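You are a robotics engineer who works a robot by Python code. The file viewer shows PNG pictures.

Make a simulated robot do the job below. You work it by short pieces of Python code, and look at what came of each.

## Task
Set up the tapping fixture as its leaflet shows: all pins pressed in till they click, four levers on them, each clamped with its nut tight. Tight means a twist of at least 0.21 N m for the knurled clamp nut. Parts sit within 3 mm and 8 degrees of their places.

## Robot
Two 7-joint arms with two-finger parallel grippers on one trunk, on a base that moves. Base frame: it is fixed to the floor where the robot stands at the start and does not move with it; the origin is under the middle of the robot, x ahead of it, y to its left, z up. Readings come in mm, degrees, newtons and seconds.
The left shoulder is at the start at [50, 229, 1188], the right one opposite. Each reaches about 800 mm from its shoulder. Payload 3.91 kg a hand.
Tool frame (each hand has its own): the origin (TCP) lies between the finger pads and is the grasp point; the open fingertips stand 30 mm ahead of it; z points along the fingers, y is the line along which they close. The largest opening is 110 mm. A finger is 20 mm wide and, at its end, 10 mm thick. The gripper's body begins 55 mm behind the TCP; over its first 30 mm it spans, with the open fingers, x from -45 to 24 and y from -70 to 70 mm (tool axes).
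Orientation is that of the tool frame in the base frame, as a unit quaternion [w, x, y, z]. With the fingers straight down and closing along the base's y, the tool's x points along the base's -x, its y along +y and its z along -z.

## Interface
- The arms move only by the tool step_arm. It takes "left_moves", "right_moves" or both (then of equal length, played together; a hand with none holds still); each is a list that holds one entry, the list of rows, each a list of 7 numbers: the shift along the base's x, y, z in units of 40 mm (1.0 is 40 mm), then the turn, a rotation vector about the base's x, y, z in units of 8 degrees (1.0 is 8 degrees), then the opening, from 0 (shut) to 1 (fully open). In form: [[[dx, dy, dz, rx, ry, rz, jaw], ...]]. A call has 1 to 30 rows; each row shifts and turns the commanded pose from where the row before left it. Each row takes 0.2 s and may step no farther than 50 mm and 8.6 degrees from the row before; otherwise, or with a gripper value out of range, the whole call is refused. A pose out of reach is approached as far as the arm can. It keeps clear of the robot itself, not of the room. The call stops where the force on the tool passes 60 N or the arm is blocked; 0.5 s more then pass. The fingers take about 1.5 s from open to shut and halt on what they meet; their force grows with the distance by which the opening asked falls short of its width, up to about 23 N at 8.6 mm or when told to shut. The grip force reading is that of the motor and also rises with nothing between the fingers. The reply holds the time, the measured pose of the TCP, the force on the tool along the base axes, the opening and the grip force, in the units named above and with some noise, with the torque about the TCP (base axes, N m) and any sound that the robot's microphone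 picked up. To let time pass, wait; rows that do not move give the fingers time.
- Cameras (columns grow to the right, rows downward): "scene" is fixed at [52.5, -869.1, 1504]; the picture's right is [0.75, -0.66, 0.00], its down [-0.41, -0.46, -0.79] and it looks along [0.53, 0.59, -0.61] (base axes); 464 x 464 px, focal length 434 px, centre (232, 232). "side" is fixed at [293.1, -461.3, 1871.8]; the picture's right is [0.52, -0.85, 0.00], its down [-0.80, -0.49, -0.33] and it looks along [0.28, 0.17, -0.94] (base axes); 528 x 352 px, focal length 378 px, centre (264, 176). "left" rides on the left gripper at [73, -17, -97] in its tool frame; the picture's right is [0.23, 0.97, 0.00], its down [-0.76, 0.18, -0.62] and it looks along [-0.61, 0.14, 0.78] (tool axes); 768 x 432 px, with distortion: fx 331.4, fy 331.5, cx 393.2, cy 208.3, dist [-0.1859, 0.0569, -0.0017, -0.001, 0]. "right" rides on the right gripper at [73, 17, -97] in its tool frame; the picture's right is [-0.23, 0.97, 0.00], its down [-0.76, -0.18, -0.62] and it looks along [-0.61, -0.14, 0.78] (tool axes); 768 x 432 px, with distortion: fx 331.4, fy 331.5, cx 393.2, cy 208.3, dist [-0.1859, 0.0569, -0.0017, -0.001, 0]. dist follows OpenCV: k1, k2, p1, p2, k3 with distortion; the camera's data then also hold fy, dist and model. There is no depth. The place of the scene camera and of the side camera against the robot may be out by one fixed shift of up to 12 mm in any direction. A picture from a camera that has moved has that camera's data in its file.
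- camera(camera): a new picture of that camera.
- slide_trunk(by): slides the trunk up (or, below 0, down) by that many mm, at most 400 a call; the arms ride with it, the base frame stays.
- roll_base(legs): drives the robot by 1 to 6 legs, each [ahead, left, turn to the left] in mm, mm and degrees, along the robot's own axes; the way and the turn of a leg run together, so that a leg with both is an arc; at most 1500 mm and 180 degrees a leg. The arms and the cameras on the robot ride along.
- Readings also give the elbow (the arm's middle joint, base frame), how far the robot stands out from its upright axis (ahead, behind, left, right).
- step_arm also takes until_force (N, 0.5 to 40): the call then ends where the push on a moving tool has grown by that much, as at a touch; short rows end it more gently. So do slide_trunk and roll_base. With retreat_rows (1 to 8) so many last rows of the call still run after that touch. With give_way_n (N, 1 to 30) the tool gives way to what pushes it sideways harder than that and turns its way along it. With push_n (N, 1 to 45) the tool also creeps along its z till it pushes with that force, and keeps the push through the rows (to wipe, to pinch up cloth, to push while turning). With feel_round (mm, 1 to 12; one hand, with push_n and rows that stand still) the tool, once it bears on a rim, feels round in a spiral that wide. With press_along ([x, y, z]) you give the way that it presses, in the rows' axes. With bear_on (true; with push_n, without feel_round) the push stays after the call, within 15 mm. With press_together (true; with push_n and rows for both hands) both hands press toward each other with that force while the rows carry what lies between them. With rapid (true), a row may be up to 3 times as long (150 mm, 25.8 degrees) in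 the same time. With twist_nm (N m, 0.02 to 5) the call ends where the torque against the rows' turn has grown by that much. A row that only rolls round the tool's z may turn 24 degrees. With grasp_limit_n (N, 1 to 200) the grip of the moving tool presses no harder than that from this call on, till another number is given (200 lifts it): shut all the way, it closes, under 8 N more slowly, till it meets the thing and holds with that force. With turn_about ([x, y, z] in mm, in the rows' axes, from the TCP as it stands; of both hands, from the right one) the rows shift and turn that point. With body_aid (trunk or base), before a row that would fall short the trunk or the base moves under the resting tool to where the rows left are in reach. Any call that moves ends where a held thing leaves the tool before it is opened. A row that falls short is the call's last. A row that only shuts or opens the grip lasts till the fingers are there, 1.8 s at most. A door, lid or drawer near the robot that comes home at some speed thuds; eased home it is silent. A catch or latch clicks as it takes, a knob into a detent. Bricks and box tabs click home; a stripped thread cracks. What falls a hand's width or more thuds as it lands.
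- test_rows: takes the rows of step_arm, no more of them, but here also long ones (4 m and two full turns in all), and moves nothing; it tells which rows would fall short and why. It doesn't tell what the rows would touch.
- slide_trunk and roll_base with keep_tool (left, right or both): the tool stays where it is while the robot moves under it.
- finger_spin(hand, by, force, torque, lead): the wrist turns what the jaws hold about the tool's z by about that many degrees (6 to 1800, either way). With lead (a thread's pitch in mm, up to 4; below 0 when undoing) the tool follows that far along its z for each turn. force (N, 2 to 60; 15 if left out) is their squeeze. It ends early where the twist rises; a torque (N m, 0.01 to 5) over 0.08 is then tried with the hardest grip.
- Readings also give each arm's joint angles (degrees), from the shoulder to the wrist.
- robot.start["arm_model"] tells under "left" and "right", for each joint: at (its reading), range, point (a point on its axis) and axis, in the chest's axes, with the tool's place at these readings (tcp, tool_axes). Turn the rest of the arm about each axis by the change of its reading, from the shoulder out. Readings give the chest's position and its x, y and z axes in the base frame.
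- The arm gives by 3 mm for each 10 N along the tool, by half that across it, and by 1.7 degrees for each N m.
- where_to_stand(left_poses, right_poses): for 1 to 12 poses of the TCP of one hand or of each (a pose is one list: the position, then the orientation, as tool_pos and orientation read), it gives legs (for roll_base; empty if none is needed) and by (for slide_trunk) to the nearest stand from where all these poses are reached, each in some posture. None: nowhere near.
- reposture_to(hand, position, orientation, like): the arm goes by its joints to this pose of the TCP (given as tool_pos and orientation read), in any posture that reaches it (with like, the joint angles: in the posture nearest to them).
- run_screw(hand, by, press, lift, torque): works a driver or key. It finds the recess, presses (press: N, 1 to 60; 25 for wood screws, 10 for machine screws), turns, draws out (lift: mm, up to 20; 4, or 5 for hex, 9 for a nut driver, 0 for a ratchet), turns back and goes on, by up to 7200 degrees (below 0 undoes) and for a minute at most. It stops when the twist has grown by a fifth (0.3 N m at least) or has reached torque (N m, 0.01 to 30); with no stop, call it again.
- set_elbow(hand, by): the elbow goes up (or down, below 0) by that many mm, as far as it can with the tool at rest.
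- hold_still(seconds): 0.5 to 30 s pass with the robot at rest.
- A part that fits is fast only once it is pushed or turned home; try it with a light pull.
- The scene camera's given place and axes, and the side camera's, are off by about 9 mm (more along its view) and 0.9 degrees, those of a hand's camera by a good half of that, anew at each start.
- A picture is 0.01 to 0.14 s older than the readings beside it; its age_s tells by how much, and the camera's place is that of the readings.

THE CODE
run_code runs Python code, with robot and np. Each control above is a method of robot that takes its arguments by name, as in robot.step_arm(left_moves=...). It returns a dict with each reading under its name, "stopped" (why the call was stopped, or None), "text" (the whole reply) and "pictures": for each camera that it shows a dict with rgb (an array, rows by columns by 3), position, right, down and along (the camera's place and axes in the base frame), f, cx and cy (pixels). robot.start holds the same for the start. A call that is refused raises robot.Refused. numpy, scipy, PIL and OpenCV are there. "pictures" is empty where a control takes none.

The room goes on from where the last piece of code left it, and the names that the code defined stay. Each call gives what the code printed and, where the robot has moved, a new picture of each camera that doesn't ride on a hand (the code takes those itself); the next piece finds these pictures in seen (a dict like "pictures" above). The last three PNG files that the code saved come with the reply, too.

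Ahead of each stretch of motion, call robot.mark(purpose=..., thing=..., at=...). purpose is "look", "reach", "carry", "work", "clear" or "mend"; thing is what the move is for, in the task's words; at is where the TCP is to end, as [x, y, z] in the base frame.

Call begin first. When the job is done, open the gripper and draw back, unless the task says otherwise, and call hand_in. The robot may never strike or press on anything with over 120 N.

Request:
begin()

```text
The code runs in /workdir/runs/start0.
time: 0.0
left_tool_pos: [414.5, -44.8, 1195.3]
left_orientation: [0.0, 0.0, 1.0, 0.0]
left_contact_force: [0.1, 0.6, -0.9]
left_torque: [0.01, 0.01, 0.03]
left_finger_gap: 110.0
left_grasp_force: 0.1
left_joint angles: [105.9, 3.3, -73.0, 78.8, 103.0, -110.1, 80.2]
left_elbow: [347.2, 228.6, 1278.4]
right_tool_pos: [303.3, -373.9, 1229.2]
right_orientation: [0.0, 0.0, 1.0, 0.0]
right_contact_force: [0.5, -0.4, 0.0]
right_torque: [-0.03, 0.0, -0.02]
right_finger_gap: 110.2
right_grasp_force: 0.0
right_joint angles: [9.9, 117.9, 18.1, 112.4, 127.4, -103.0, 28.9]
right_elbow: [43.3, -500.0, 1339.3]
trunk travel left (down, up): [-408.0, 95.0]
robot x, y, heading: [0.9, -0.6, -0.2]
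stands out: [459.0, 295.0, 295.0, 573.0]
chest position: [0.2, 0.0, 1186.9]
chest axes: [[1.0, 0.0, 0.0], [0.0, 1.0, 0.0], [0.0, 0.0, 1.0]]
at 0 s; pictures: scene, side
```

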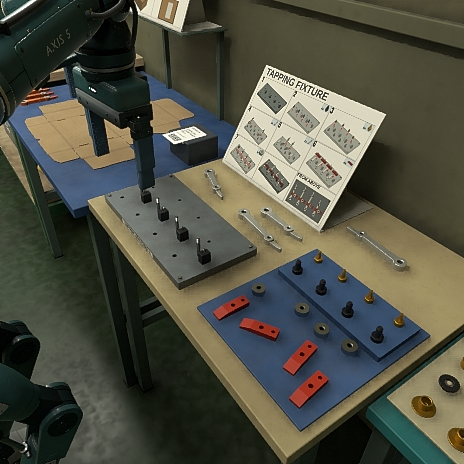

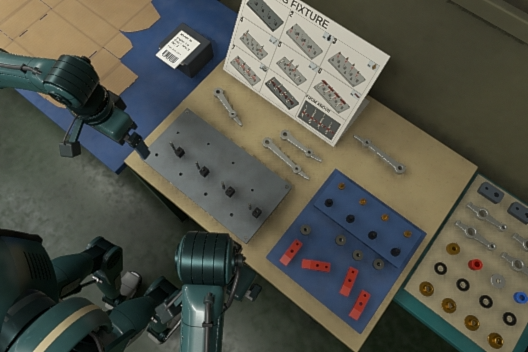

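```python
from PIL import Image
import cv2
print(robot.start.keys())
P={}
for c in ['scene','side','left','right']:
    r=robot.camera(camera=c)
    P[c]=r['pictures'][c]
    print({k:v for k,v in P[c].items() if k!='rgb'})
def save(a,n,s=1,box=None):
    im=Image.fromarray(np.asarray(a).astype(np.uint8))
    if box: im=im.crop(box)
    if s!=1: im=im.resize((int(im.width*s),int(im.height*s)),Image.LANCZOS)
    im.save(n)
save(P['scene']['rgb'],'a.png',6,(215,55,395,240))
save(P['left']['rgb'],'l.png',1.5)
save(P['right']['rgb'],'r.png',1.5)
print(robot.start['arm_model'])
```

```text
dict_keys(['stopped', 'text', 'time', 'left_tool_pos', 'left_orientation', 'left_contact_force', 'left_torque', 'left_finger_gap', 'left_grasp_force', 'left_joint angles', 'left_elbow', 'right_tool_pos', 'right_orientation', 'right_contact_force', 'right_torque', 'right_finger_gap', 'right_grasp_force', 'right_joint angles', 'right_elbow', 'trunk travel left (down, up)', 'robot x, y, heading', 'stands out', 'chest position', 'chest axes', 'pictures', 'arm_model'])
{'position': array([  52.5, -869.1, 1504. ]), 'right': array([ 0.7471, -0.6647,  0.    ]), 'down': array([-0.4058, -0.4562, -0.792 ]), 'along': array([ 0.5264,  0.5917, -0.6106]), 'f': 434.0, 'cx': 232.0, 'cy': 232.0, 'age_s': 0.063}
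{'position': array([ 293.1, -461.3, 1871.8]), 'right': array([ 0.5225, -0.8527,  0.    ]), 'down': array([-0.8048, -0.4931, -0.3304]), 'along': array([ 0.2817,  0.1726, -0.9438]), 'f': 378.0, 'cx': 264.0, 'cy': 176.0, 'age_s': 0.082}
{'position': array([ 340.8,  -62. , 1291.9]), 'right': array([-0.2278,  0.9737, -0.    ]), 'down': array([0.762 , 0.1783, 0.6225]), 'along': array([ 0.6061,  0.1418, -0.7827]), 'f': 331.4, 'cx': 393.2, 'cy': 208.3, 'fy': 331.5, 'dist': array([-0.1859,  0.0569, -0.0017, -0.001 ,  0.    ]), 'model': 'radial', 'age_s': 0.052}
{'position': array([ 230.8, -358.5, 1326.3]), 'right': array([2.269e-01, 9.739e-01, 7.000e-04]), 'down': array([ 0.7608, -0.1776,  0.6242]), 'along': array([ 0.6081, -0.1411, -0.7812]), 'f': 331.4, 'cx': 393.2, 'cy': 208.3, 'fy': 331.5, 'dist': array([-0.1859,  0.0569, -0.0017, -0.001 ,  0.    ]), 'model': 'radial', 'age_s': 0.047}
{'left': {'at': [105.87, 3.34, -73.03, 78.83, 102.95, -110.08, 80.21], 'range': [[-66.0, 170.0], [-23.0, 147.0], [-147.0, 147.0], [2.0, 144.0], [-164.0, 164.0], [-115.0, 115.0], [-172.0, 172.0]], 'point': [[50.0, 164.6, 0.0], [50.0, 229.0, 0.0], [139.3, 234.4, 25.4], [347.2, 228.0, 90.5], [381.5, 144.0, 127.7], [414.2, -44.8, 197.7], [414.2, -44.8, 142.7]], 'axis': [[0.0, -1.0, 0.0], [-0.2735, 0.0, 0.9619], [-0.9602, -0.0583, -0.273], [0.2779, -0.2914, -0.9153], [-0.1604, 0.9254, -0.3433], [-0.9853, -0.1707, 0.0], [0.0, 0.0, 1.0]], 'slides': [False, False, False, False, False, False, False], 'tcp': [414.2, -44.8, 7.7], 'tool_axes': [[-1.0, -0.0006, 0.0], [-0.0006, 1.0, 0.0], [0.0, 0.0, -1.0]]}, 'right': {'at': [9.93, 117.88, 18.06, 112.4, 127.38, -103.05, 28.86], 'range': [[-66.0, 170.0], [-23.0, 147.0], [-147.0, 147.0], [2.0, 144.0], [-164.0, 164.0], [-115.0, 115.0], [-172.0, 172.0]], 'point':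 [[50.0, -164.6, 0.0], [50.0, -229.0, 0.0], [42.5, -311.2, 42.8], [42.8, -500.1, 151.5], [129.9, -470.1, 185.0], [303.9, -374.1, 231.0], [303.9, -374.1, 176.0]], 'axis': [[0.0, -1.0, 0.0], [-0.985, 0.0, -0.1724], [-0.0806, -0.8839, 0.4606], [-0.4504, 0.4446, 0.7743], [0.8528, 0.471, 0.2256], [0.4835, -0.8754, -0.0002], [-0.0002, 0.0001, -1.0]], 'slides': [False, False, False, False, False, False, False], 'tcp': [303.9, -374.0, 41.0], 'tool_axes': [[-1.0, -0.0009, 0.0002], [-0.0009, 1.0, 0.0001], [-0.0002, 0.0001, -1.0]]}}
at 0 s; pictures: a.png, l.png, r.png
```

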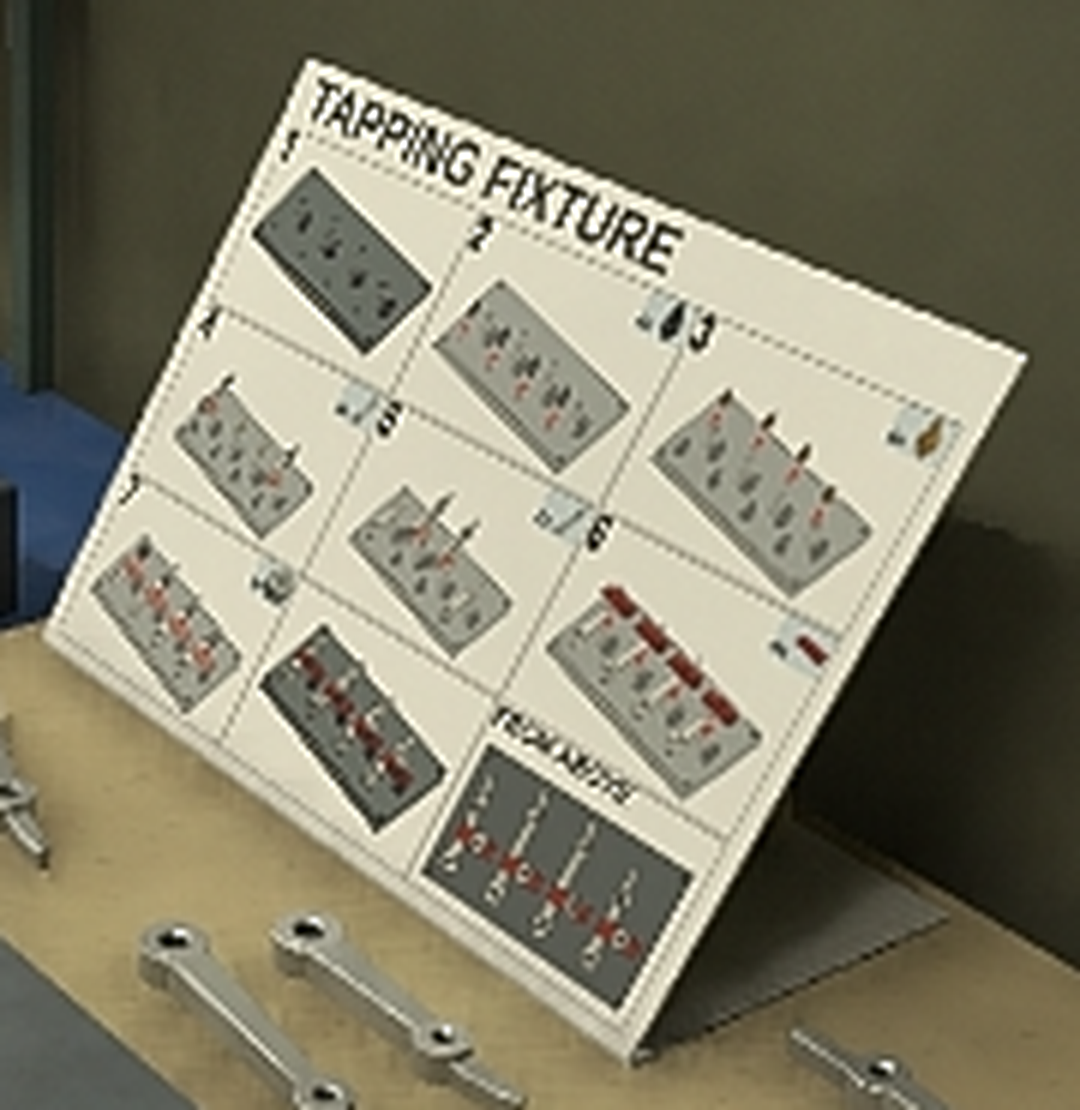

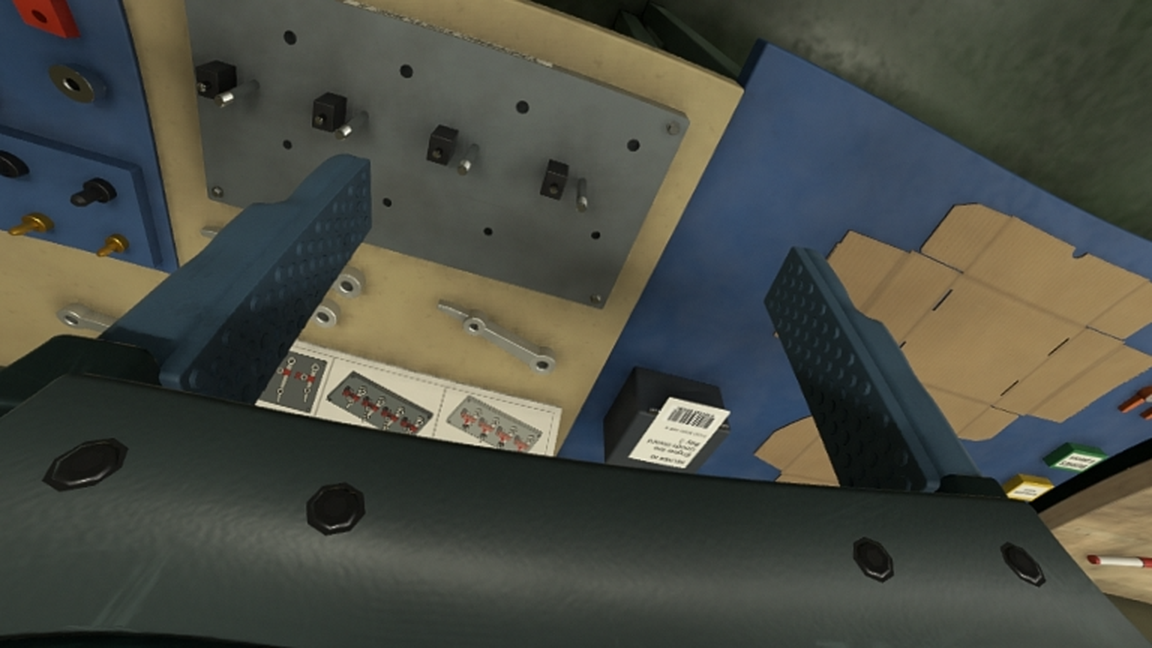

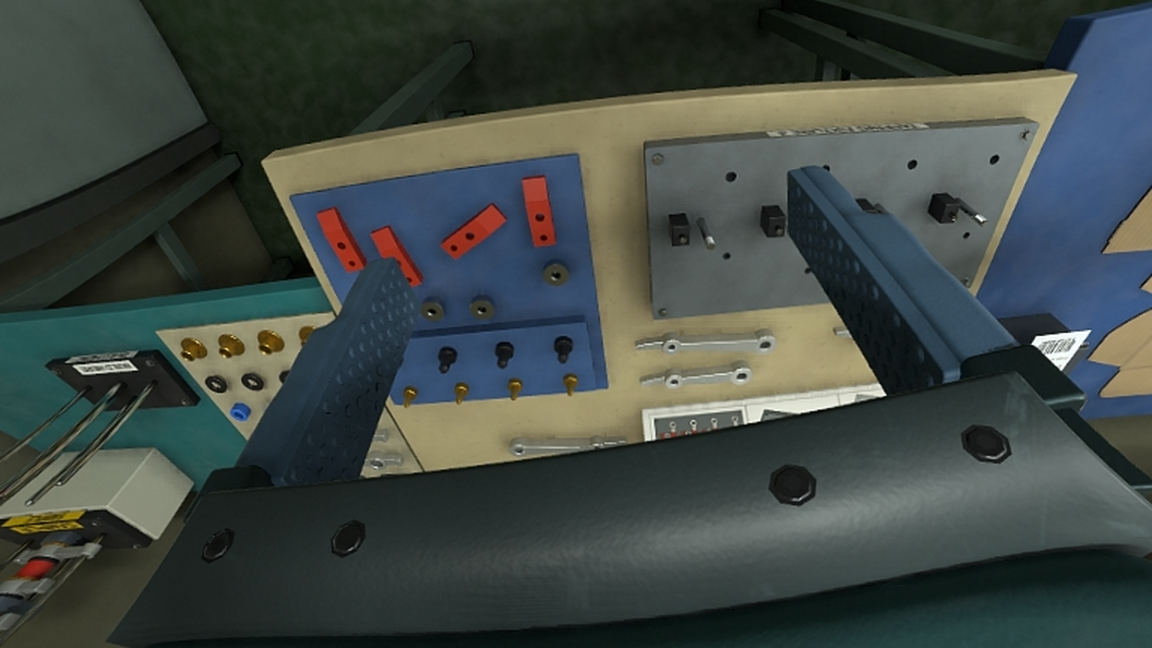

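```python
def grab(c,n=1):
    acc=None
    for i in range(n):
        p=robot.camera(camera=c)['pictures'][c]
        a=p['rgb'].astype(float)
        acc=a if acc is None else acc+a
    p=dict(p); p['rgb']=(acc/n).round().astype(np.uint8)
    return p
for c in P: P[c]=grab(c,6)
P0=dict(P)
save(P['scene']['rgb'],'a.png',4,(80,150,464,464))
save(P['side']['rgb'],'b.png',4,(110,0,490,352))
save(P['side']['rgb'],'c.png',8,(215,0,400,155))
```

```text
at 0 s; pictures: a.png, b.png, c.png
```

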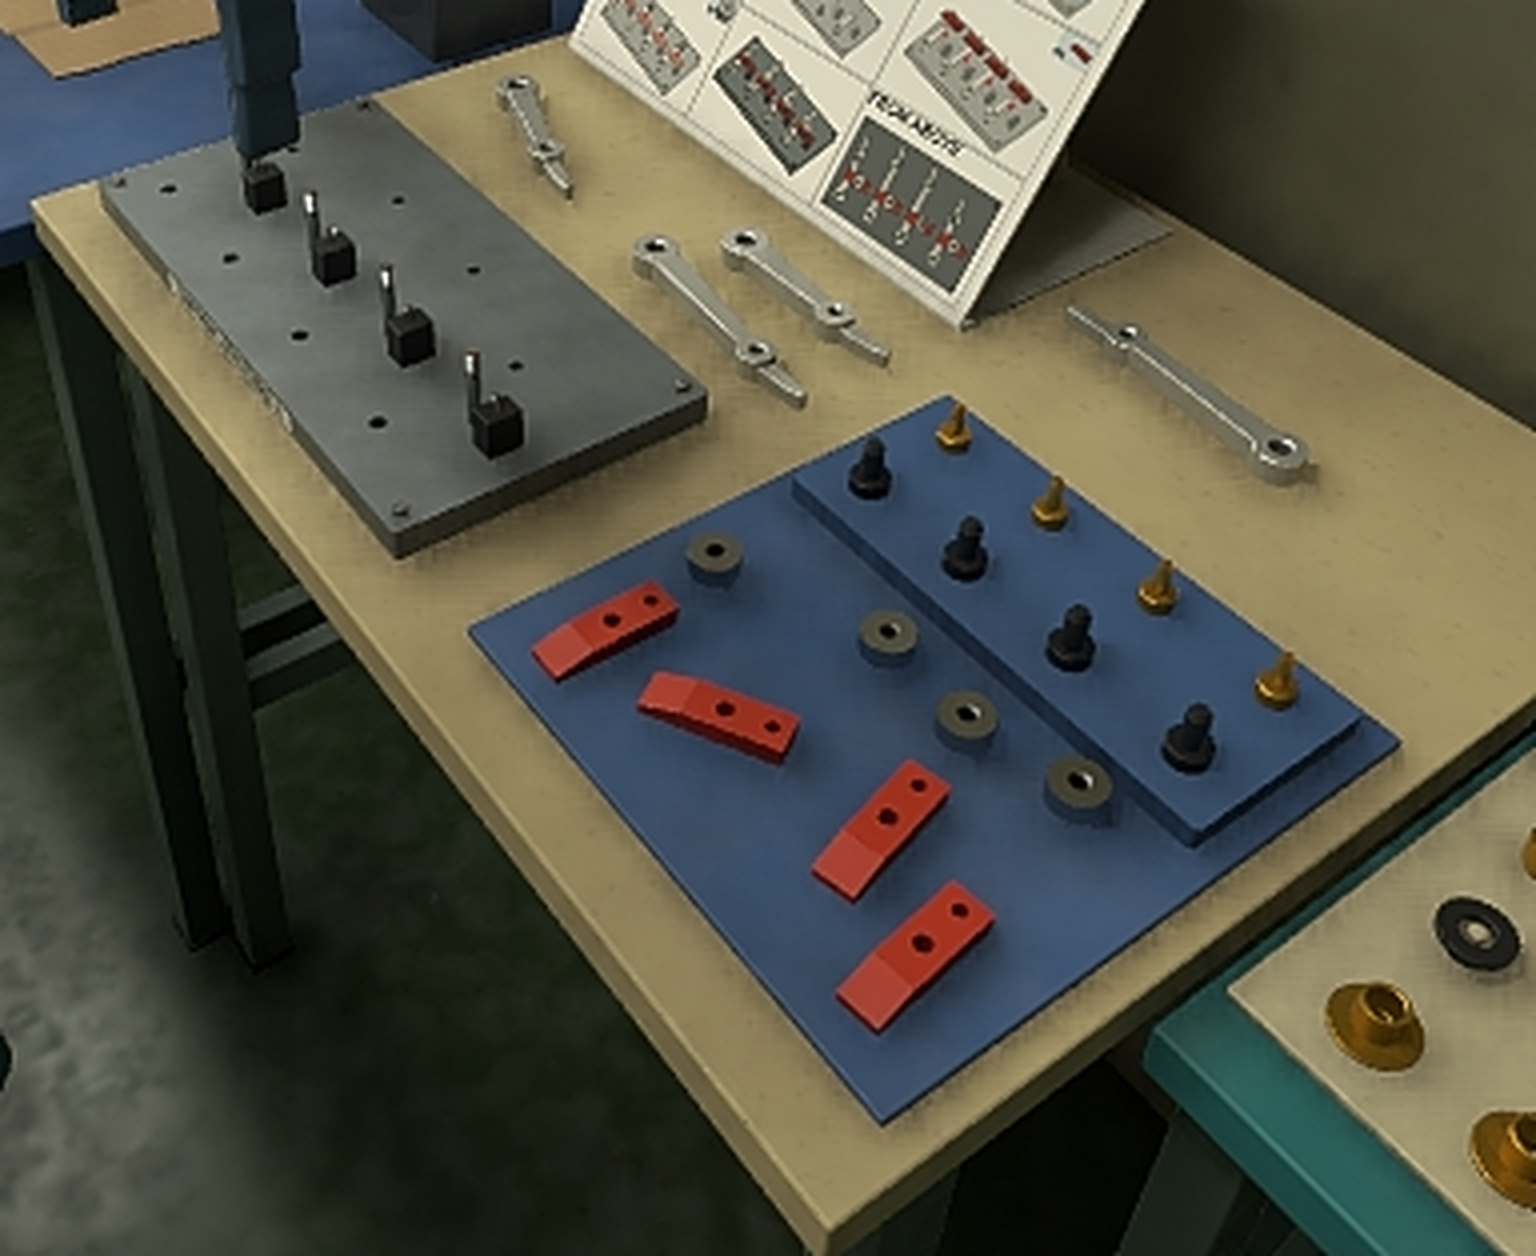

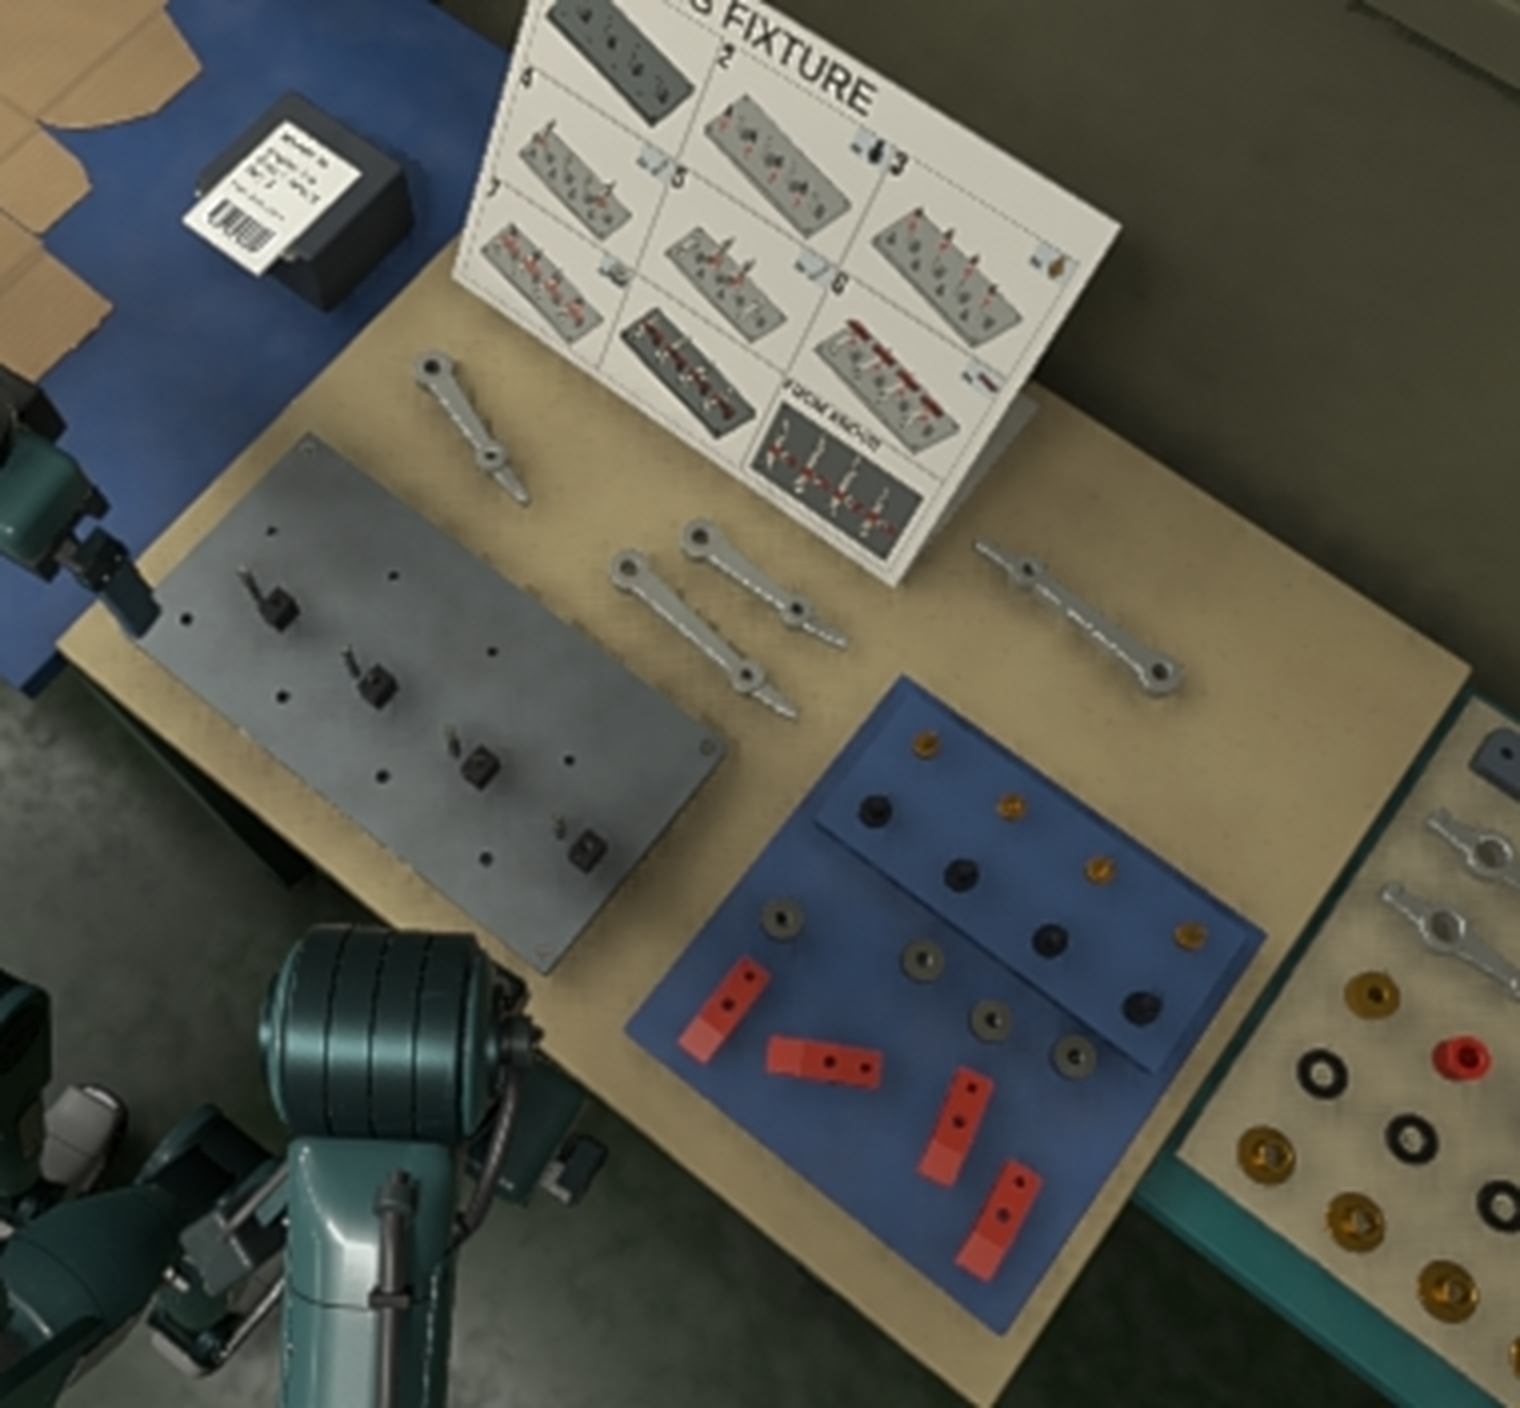

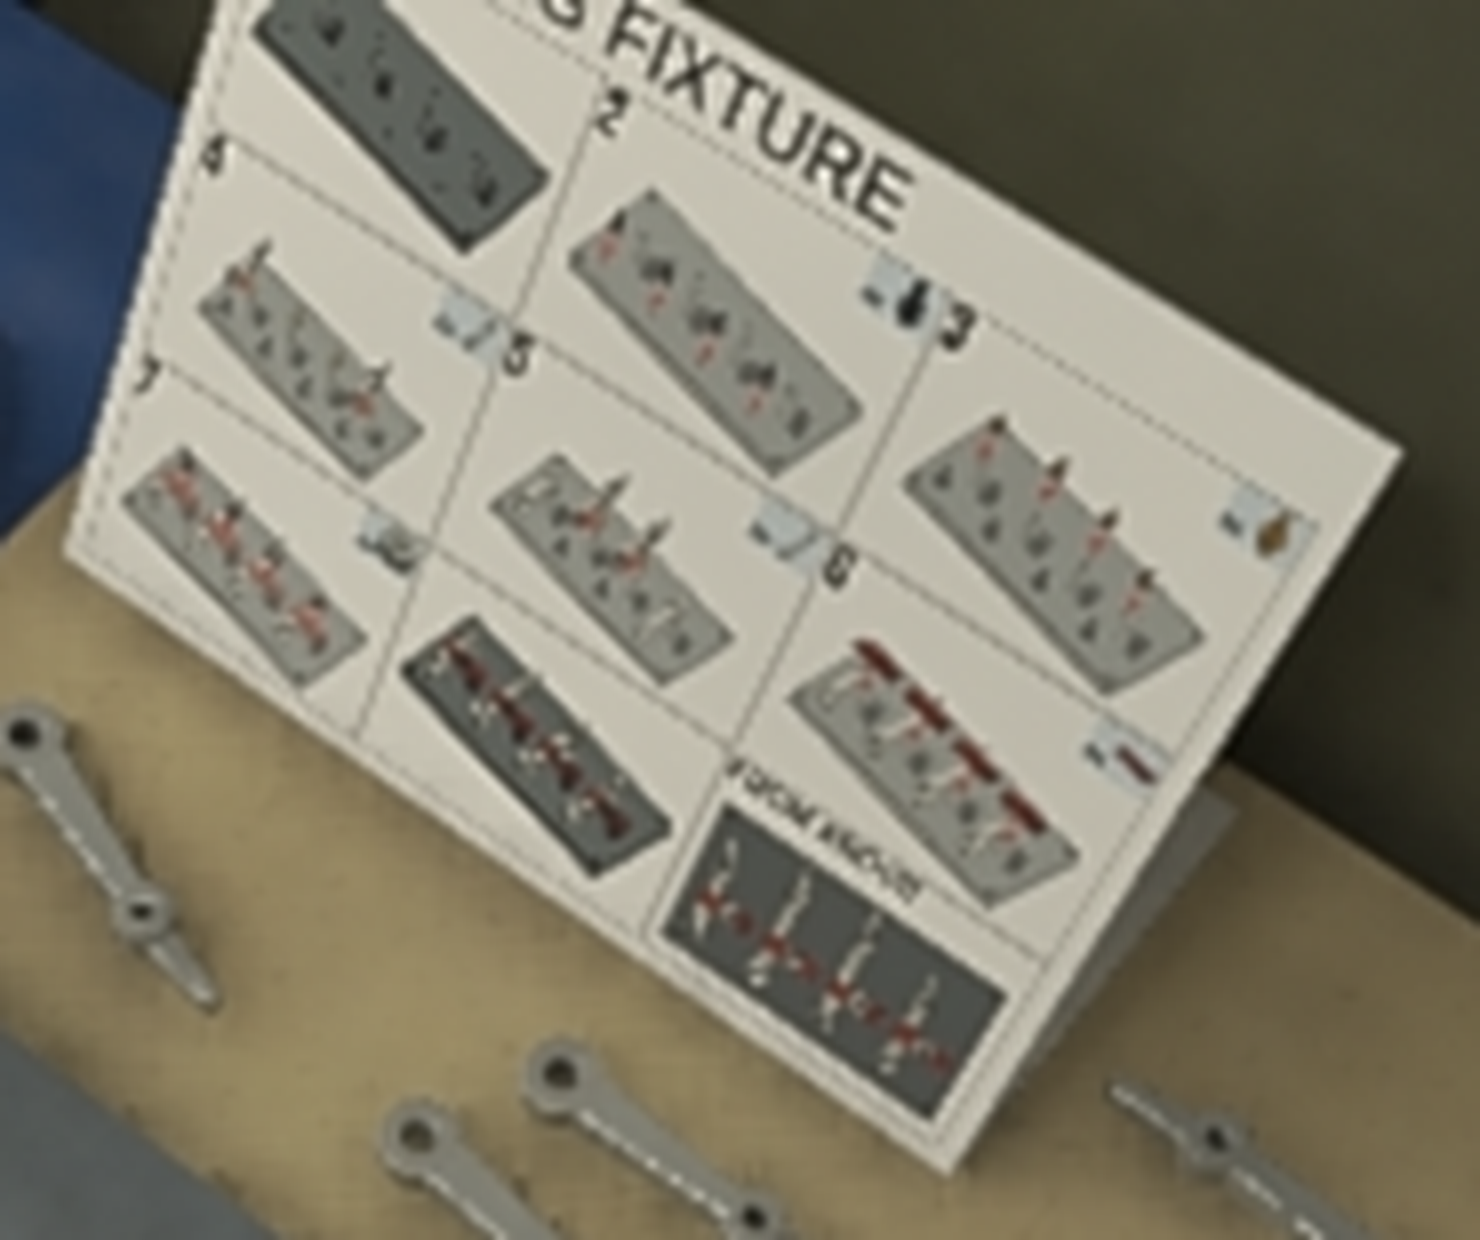

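```python
from scipy.spatial.transform import Rotation as Rot
from scipy.optimize import least_squares
np.set_printoptions(precision=2,suppress=True,linewidth=160)
def camR(p): 
    M=np.array([p['right'],p['down'],p['along']],float).T
    U,_,Vt=np.linalg.svd(M); return U@Vt
def Kd(p):
    K=np.array([[p['f'],0,p['cx']],[0,p.get('fy',p['f']),p['cy']],[0,0,1.]])
    return K,np.array(p.get('dist',np.zeros(5)),float)
def ray(p,uv):
    K,d=Kd(p)
    x=cv2.undistortPointsIter(np.array([[uv]],float),K,d,None,None,(3,100,1e-10))[0,0]
    v=camR(p)@np.array([x[0],x[1],1.]); return np.array(p['position'],float),v/np.linalg.norm(v)
def proj(p,X):
    K,d=Kd(p); X=np.atleast_2d(np.array(X,float))
    Xc=(X-p['position'])@camR(p)
    return cv2.projectPoints(Xc,np.zeros(3),np.zeros(3),K,d)[0].reshape(-1,2)
def onz(p,uv,z):
    o,v=ray(p,uv); return o+v*(z-o[2])/v[2]
def tri(obs):
    A=np.zeros((3,3));b=np.zeros(3);rs=[]
    for p,uv in obs:
        o,v=ray(p,uv);M=np.eye(3)-np.outer(v,v);A+=M;b+=M@o;rs.append((o,M))
    X=np.linalg.solve(A,b)
    return X,np.array([np.linalg.norm(M@(X-o)) for o,M in rs])
try:
    ray(P['left'],(10,10))
except Exception as e:
    print(e)
    def ray(p,uv):
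        K,d=Kd(p)
        xd=np.array([(uv[0]-K[0,2])/K[0,0],(uv[1]-K[1,2])/K[1,1]]);x=xd.copy()
        for i in range(60):
            r2=x@x; rad=1+d[0]*r2+d[1]*r2*r2+d[4]*r2**3
            t=np.array([2*d[2]*x[0]*x[1]+d[3]*(r2+2*x[0]**2),d[2]*(r2+2*x[1]**2)+2*d[3]*x[0]*x[1]])
            x=(xd-t)/rad
        v=camR(p)@np.array([x[0],x[1],1.]); return np.array(p['position'],float),v/np.linalg.norm(v)
sc=lambda x,y:(P0['scene'],(x/4+80,y/4+150))
sd=lambda x,y:(P0['side'],(x/4+110,y/4))
lf=lambda x,y:(P0['left'],(x/1.5,y/1.5))
rt=lambda x,y:(P0['right'],(x/1.5,y/1.5))
O={'B1':[sc(169,189),sd(186,619),lf(633,145),rt(994,159)],
'B2':[sc(231,258),sd(282,696),lf(522,107),rt(912,164)],
'B3':[sc(299,335),sd(382,776),lf(406,71)],
'B4':[sc(378,422),sd(486,859),lf(290,37),rt(731,177)],
'S1':[sd(272,531),lf(596,235),rt(966,236)],
'S2':[sc(398,200),sd(393,576),lf(488,231)],
'S3':[sc(474,270),sd(492,652),lf(387,202)],
'S4':[sc(516,366),sd(569,760),lf(287,145),rt(726,256)],
'nut1':[sc(715,550),sd(781,918),lf(72,85),rt(556,274)],
'nut2':[sc(888,631),sd(922,960),rt(482,309)],
'nut3':[sc(967,713),sd(991,1020),rt(432,310)],
'nut4':[sc(1079,781),sd(1074,1057)],
'lvA_big':[sc(517,85),sd(431,367),lf(543,364)],
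'lvA_sm':[sc(546,149),sd(490,456),lf(474,326)],
'lvB_big':[sc(656,245),sd(627,568),lf(347,285),rt(764,343)],
'lvB_sm':[sc(756,349),sd(746,675),rt(672,345)],
'lvC_big':[sc(745,238),sd(700,537),lf(325,316),rt(741,377)],
'lvC_sm':[sc(835,310),sd(797,608),rt(673,379)],
'lvD_big':[sc(1281,446),sd(1159,671),rt(519,448)],
'lvD_sm':[sc(1128,331),sd(1027,569)],
'leafBL':[sc(569,42),sd(453,276)],
'leafBR':[sc(958,328),sd(895,587)],
'leafTR':[(P0['scene'],(215+1027/6,55+355/6)),sd(1122,226)],
'tabNL':[sc(31,203),sd(57,644),lf(744,88),rt(1076,73)],
'tabNR':[sc(833,1236),rt(263,161)],
'kp1':[sc(874,441),sd(875,811),lf(76,200),rt(563,361)],
'gp1':[sc(959,405),sd(927,742),lf(103,253),rt(571,392)],
}
for k,o in O.items(): print(k,*tri(o))
```

```text
B1 [470.3    5.45 896.76] [10.78 10.62  1.59  5.13]
B2 [458.46 -87.09 899.49] [10.34 10.5   1.81  4.62]
B3 [ 446.76 -177.21  903.43] [10.37 10.26  2.75]
B4 [ 435.71 -269.22  903.33] [10.39 10.16  1.91  3.56]
S1 [568.09  -0.92 882.4 ] [3.43 2.85 2.06]
S2 [572.93 -99.25 900.63] [10.51  9.31  2.31]
S3 [ 561.39 -190.65  901.86] [10.3   8.72  2.81]
S4 [ 522.5 -279.5  902.3] [11.15  9.37  2.99  4.08]
nut1 [ 503.85 -453.89  904.07] [10.75  8.92  4.02  3.47]
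nut2 [ 528.9  -543.73  899.91] [10.04  8.27  5.7 ]
nut3 [ 517.78 -599.07  899.97] [9.66 8.53 5.81]
nut4 [ 531.87 -650.86  883.62] [6.75 6.75]
lvA_big [732.3  -22.73 891.27] [10.78  8.45  2.52]
lvA_sm [ 692.02 -102.68  892.84] [11.19  8.14  3.42]
lvB_big [ 666.92 -237.41  893.46] [9.98 8.64 3.72 6.23]
lvB_sm [ 642.57 -347.58  889.28] [9.73 8.48 5.44]
lvC_big [ 715.76 -267.53  893.47] [11.37  7.55  3.12  5.2 ]
lvC_sm [ 704.22 -352.85  888.53] [9.93 9.3  6.24]
lvD_big [ 794.96 -590.64  889.11] [9.43 8.03 5.76]
lvD_sm [ 824.53 -472.82  880.1 ] [7.22 7.22]
leafBL [813.59  15.74 878.48] [10.02 10.02]
leafBR [ 766.02 -397.16  869.25] [9.29 9.29]
leafTR [ 913.69 -418.43 1131.25] [7.1 7.1]
tabNL [409.78  84.86 871.77] [10.93 12.78  3.67  5.95]
tabNR [ 308.93 -707.9   882.54] [6.81 6.81]
kp1 [ 594.72 -470.5   932.75] [9.15 3.49 4.13 3.44]
gp1 [ 655.19 -476.92  926.1 ] [9.18 4.11 5.07 3.03]
at 0 s; pictures: none, as the robot has not moved
```

```python
save(np.clip(P0['scene']['rgb']*2.0,0,255),'a.png',4,(0,200,264,464))
save(np.clip(P0['side']['rgb']*2.0,0,255),'b.png',5,(0,150,290,352))
def Rdown(yaw):  # fingers down, yaw=0: closing along base y, camera towards -x
    return Rot.from_euler('z',yaw,degrees=True)*Rot.from_quat([0,1,0,0])
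def q_of(R):
    x,y,z,w=R.as_quat(); return [w,x,y,z]
def R_of(q): return Rot.from_quat([q[1],q[2],q[3],q[0]])
def pose(p,yaw): return list(map(float,p))+q_of(Rdown(yaw))
print(robot.where_to_stand(right_poses=[pose([810,-530,912],75)])['text'])
print(robot.where_to_stand(right_poses=[pose([810,-530,912],-105)])['text'])
print(robot.where_to_stand(right_poses=[pose([655,-477,940],0),pose([630,-680,940],0),pose([570,0,940],0),pose([435,-270,940],0)])['text'])
print(robot.where_to_stand(right_poses=[pose([810,-530,912],75),pose([715,-60,912],-115),pose([655,-477,940],0),pose([630,-680,940],0),pose([570,0,940],0),pose([435,-270,940],0)])['text'])
```

```text
legs: [[150.0, -300.0, 0.0], [0.0, 0.0, 60.0]]
by: 0.0
legs: [[150.0, -300.0, 0.0], [0.0, 0.0, 60.0]]
by: 0.0
legs: [[150.0, -75.0, 0.0]]
by: 0.0
legs: [[150.0, -375.0, 0.0], [0.0, 0.0, 60.0]]
by: -200.0
at 0 s; pictures: scene, side, a.png, b.png
```

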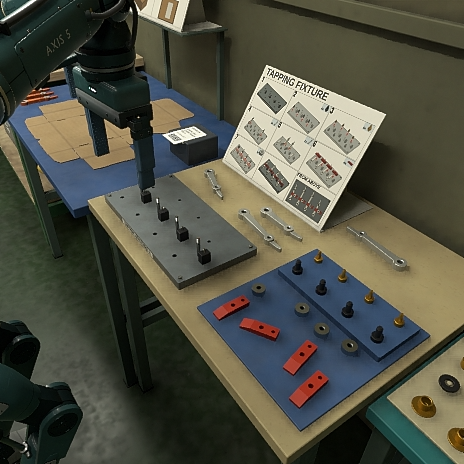

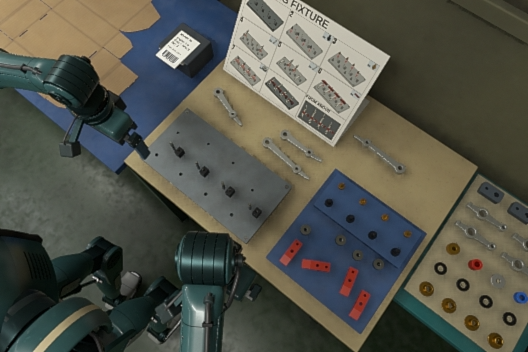

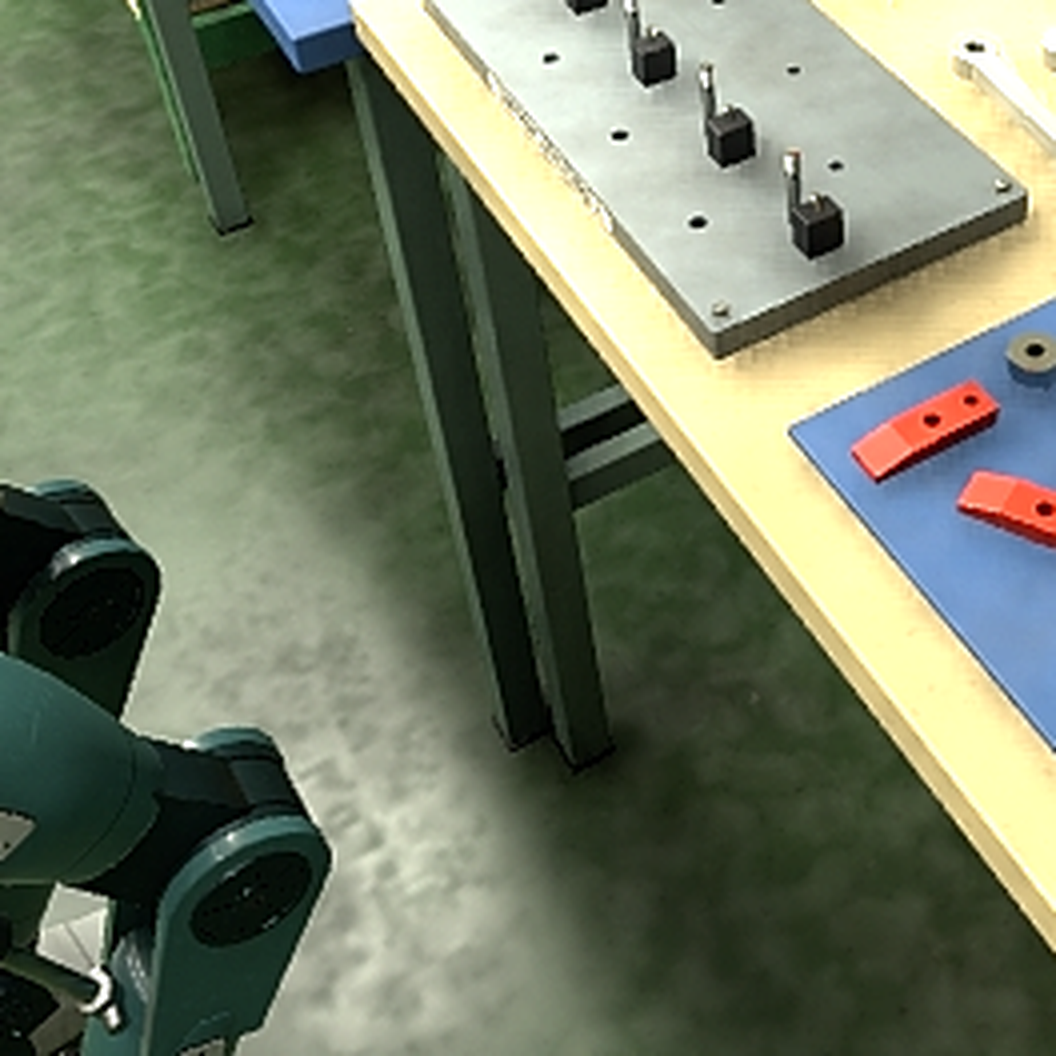

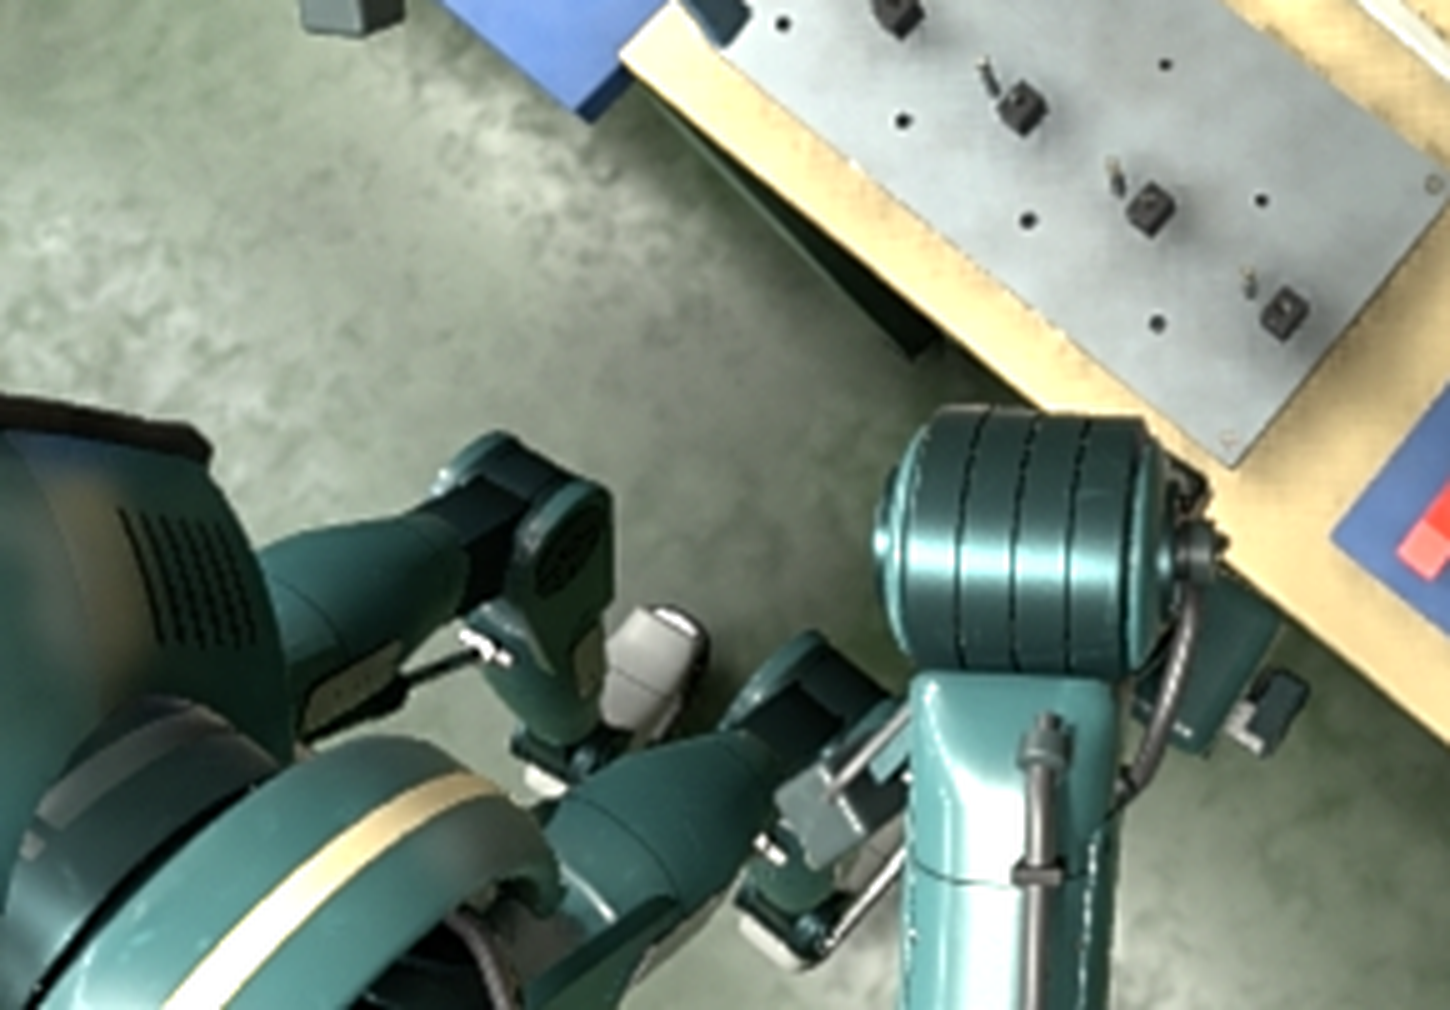

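```python
AM=robot.start['arm_model']
def fk(hand,q,full=False):
    m=AM[hand]; R=np.eye(3); t=np.zeros(3); pts=[]
    for i in range(7):
        a=np.array(m['axis'][i]);a=a/np.linalg.norm(a);p=np.array(m['point'][i])
        pts.append(R@p+t)
        Ri=Rot.from_rotvec(a*np.radians(q[i]-m['at'][i])).as_matrix()
        t=t+R@(p-Ri@p); R=R@Ri
    T=R@np.array(m['tcp'])+t; A=R@np.array(m['tool_axes']).T
    return (T,A,pts) if full else (T,A)
for h in AM:
    pts=np.array(AM[h]['point']); print(h,np.linalg.norm(pts[3]-pts[1]),np.linalg.norm(pts[5]-pts[3]))
    for e in (2,20,40,130,144):
        q=np.array(AM[h]['at']);q[3]=e; T,A,pp=fk(h,q,True); print(e,np.linalg.norm(pp[5]-pp[1]))
def ik(hand,pos,R,base,q0=None,n=6):
    Rb=Rot.from_euler('z',base[2],degrees=True).as_matrix()
    p=Rb.T@(np.array(pos)-np.array([base[0],base[1],base[3]])); Rm=Rb.T@R.as_matrix()
    rg=np.array(AM[hand]['range']); mid=rg.mean(1); hw=(rg[:,1]-rg[:,0])/2
    def f(q):
        T,A=fk(hand,q)
        return np.r_[T-p,200*Rot.from_matrix(A@Rm.T).as_rotvec(),1.0*((q-mid)/hw)**5]
    q0=np.array(AM[hand]['at']) if q0 is None else q0
    s=least_squares(f,np.clip(q0,rg[:,0]+.1,rg[:,1]-.1),bounds=(rg[:,0],rg[:,1]),max_nfev=60)
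    return s.x,np.linalg.norm(s.fun[:6]),(hw-abs(s.x-mid)).min()
T={'kp1':([595,-470,935],-7),'gp4':([630,-680,935],-7),'B1':([470,5,935],-7),'B4':([436,-270,935],-7),'S1':([552,-5,935],-7),
'lvA':([712,-62,912],-117),'lvD':([807,-540,912],76),'cl1':([440,-450,915],0),'cl4':([420,-665,915],0),'st4':([468,-302,950],-97),'st4hi':([468,-302,1010],-97),'st1':([503,-28,950],-97)}
for base in [(150,-100,0,1187),(170,-130,10,1187),(170,-150,15,1187),(170,-150,15,1240),(170,-150,15,1120)]:
    print(base)
    for k,(p,y) in T.items():
        q,e,m=ik('right',p,Rdown(y),base); print('  ',k,q.round(0),round(e,1),round(m,0))
```

```text
left 310.6752162629005 300.66705838851055
2 610.6409575669502
20 607.703896718423
40 586.9109896153379
130 294.1334624018201
144 226.67915046161352
right 310.6433646482732 300.61513601280956
2 610.5518537279504
20 607.6329404380323
40 586.8622452920462
130 294.19284373779226
144 226.75387743582607
(150, -100, 0, 1187)
   kp1 [-51. 129.  22. 100. 112. -53.  34.] 0.0 15.0
   gp4 [ 66.  65. -63.  55.  79. -89.  -4.] 0.0 26.0
   B1 [-66. 147.  61. 131.  93. -40. 101.] 169.8 0.0
   B4 [-60. 141.  42. 139.  85. -55.  98.] 0.0 5.0
   S1 [-66. 147.  59. 122.  96. -40.  91.] 170.1 0.0
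   lvA [-66. 147.  52. 103. 109. -36. 172.] 184.7 0.0
   lvD [-66. 147.  16.  60. 146. -44. -81.] 79.7 0.0
   cl1 [-21. 102.  -3. 133.  81. -64.  47.] 0.0 11.0
   cl4 [-41.  63.  46. 103.  71. -96.  -7.] 0.0 19.0
   st4 [-44. 147.  25. 134.  99. -41. 172.] 0.5 0.0
   st4hi [-41. 135.  38. 135. 106. -59. 167.] 0.0 5.0
   st1 [-66. 147.  60. 123. 105. -43. 172.] 144.1 0.0
(170, -130, 10, 1187)
   kp1 [-30. 111.   6. 115.  97. -60.  46.] 0.0 29.0
   gp4 [  9.  87. -18.  77.  89. -81.   5.] 0.0 34.0
   B1 [-66. 147.  60. 131.  93. -42. 110.] 151.2 0.0
   B4 [-60. 139.  39. 144.  84. -55. 111.] 17.8 0.0
   S1 [-66. 147.  58. 122.  96. -43. 100.] 140.7 0.0
   lvA [-66. 147.  48. 100. 115. -39. 172.] 138.6 0.0
   lvD [ 70.  47. -63.  40.  72. -88. -76.] 0.0 27.0
   cl1 [  4. 117. -43. 144.  76. -47.  58.] 2.2 0.0
   cl4 [ 44. 125. -87. 114. 102. -48.  -4.] 0.0 22.0
   st4 [-34. 147.  12. 142. 104. -33. 172.] 20.3 0.0
   st4hi [-25. 142.  20. 144. 113. -47. 172.] 9.2 0.0
   st1 [-66. 147.  58. 121. 112. -45. 172.] 128.0 0.0
(170, -150, 15, 1187)
   kp1 [ -8. 103. -13. 119.  91. -65.  51.] 0.0 25.0
   gp4 [-34.  75.  38.  84.  77. -92.   6.] 0.0 23.0
   B1 [-66. 147.  60. 130.  93. -42. 114.] 144.9 0.0
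   B4 [-61. 140.  40. 144.  85. -56. 116.] 26.0 0.0
   S1 [-66. 147.  58. 121.  97. -44. 103.] 130.7 0.0
   lvA [-66. 147.  47.  97. 118. -41. 172.] 123.6 0.0
   lvD [ 71.  58. -74.  52.  82. -84. -69.] 0.0 31.0
   cl1 [ -8. 126. -41. 144.  78. -32.  62.] 17.3 0.0
   cl4 [ 37. 131. -90. 118. 106. -38.  -6.] 0.0 16.0
   st4 [-32. 147.   8. 144. 107. -30. 172.] 27.9 0.0
   st4hi [-23. 145.  17. 144. 119. -44. 172.] 20.2 0.0
   st1 [-66. 147.  57. 119. 114. -45. 172.] 124.1 0.0
(170, -150, 15, 1240)
   kp1 [ 19.  89. -41. 116.  79. -71.  51.] 0.0 28.0
   gp4 [-30.  74.  26.  81.  77. -84.   6.] 0.0 31.0
   B1 [-66. 147.  52. 131.  88. -36. 115.] 166.1 0.0
   B4 [-66. 147.  30. 144.  64. -47. 132.] 9.5 0.0
   S1 [-66. 147.  51. 122.  92. -37. 104.] 152.1 0.0
   lvA [-66. 147.  41. 100. 118. -33. 172.] 146.4 0.0
   lvD [ 60.  54. -61.  46.  74. -82. -72.] 0.0 33.0
   cl1 [ 12. 106. -62. 143.  56. -49.  71.] 0.0 1.0
   cl4 [ 28. 122. -92. 114. 104. -27.  -2.] 0.0 25.0
   st4 [-45. 147.   7. 138. 102. -25. 172.] 42.8 0.0
   st4hi [-31. 147.   9. 144. 109. -32. 172.] 26.0 0.0
   st1 [-66. 147.  49. 120. 112. -37. 172.] 140.9 0.0
(170, -150, 15, 1120)
   kp1 [  4. 109. -16. 121. 102. -71.  47.] 0.0 23.0
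   gp4 [ 24. 107. -41.  85. 107. -75.   5.] 0.0 40.0
   B1 [-66. 147.  70. 128. 100. -51. 113.] 125.6 0.0
   B4 [-47. 136.  47. 144. 107. -63. 104.] 33.0 0.0
   S1 [-66. 147.  67. 119. 102. -53. 102.] 111.4 0.0
   lvA [-66. 147.  55.  94. 119. -51. 172.] 103.3 0.0
   lvD [-62. 131.  23.  55. 134. -68. -75.] 0.0 4.0
   cl1 [  8. 137. -42. 144. 112. -40.  34.] 28.7 0.0
   cl4 [ 69. 139. -89. 120.  98. -71.  -4.] 0.0 8.0
   st4 [-22. 143.  18. 144. 119. -47. 172.] 19.9 0.0
   st4hi [ -8. 137.  22. 144. 130. -60. 167.] 9.6 0.0
   st1 [-66. 147.  67. 116. 118. -55. 172.] 111.6 0.0
at 0 s; pictures: none, as the robot has not moved
```

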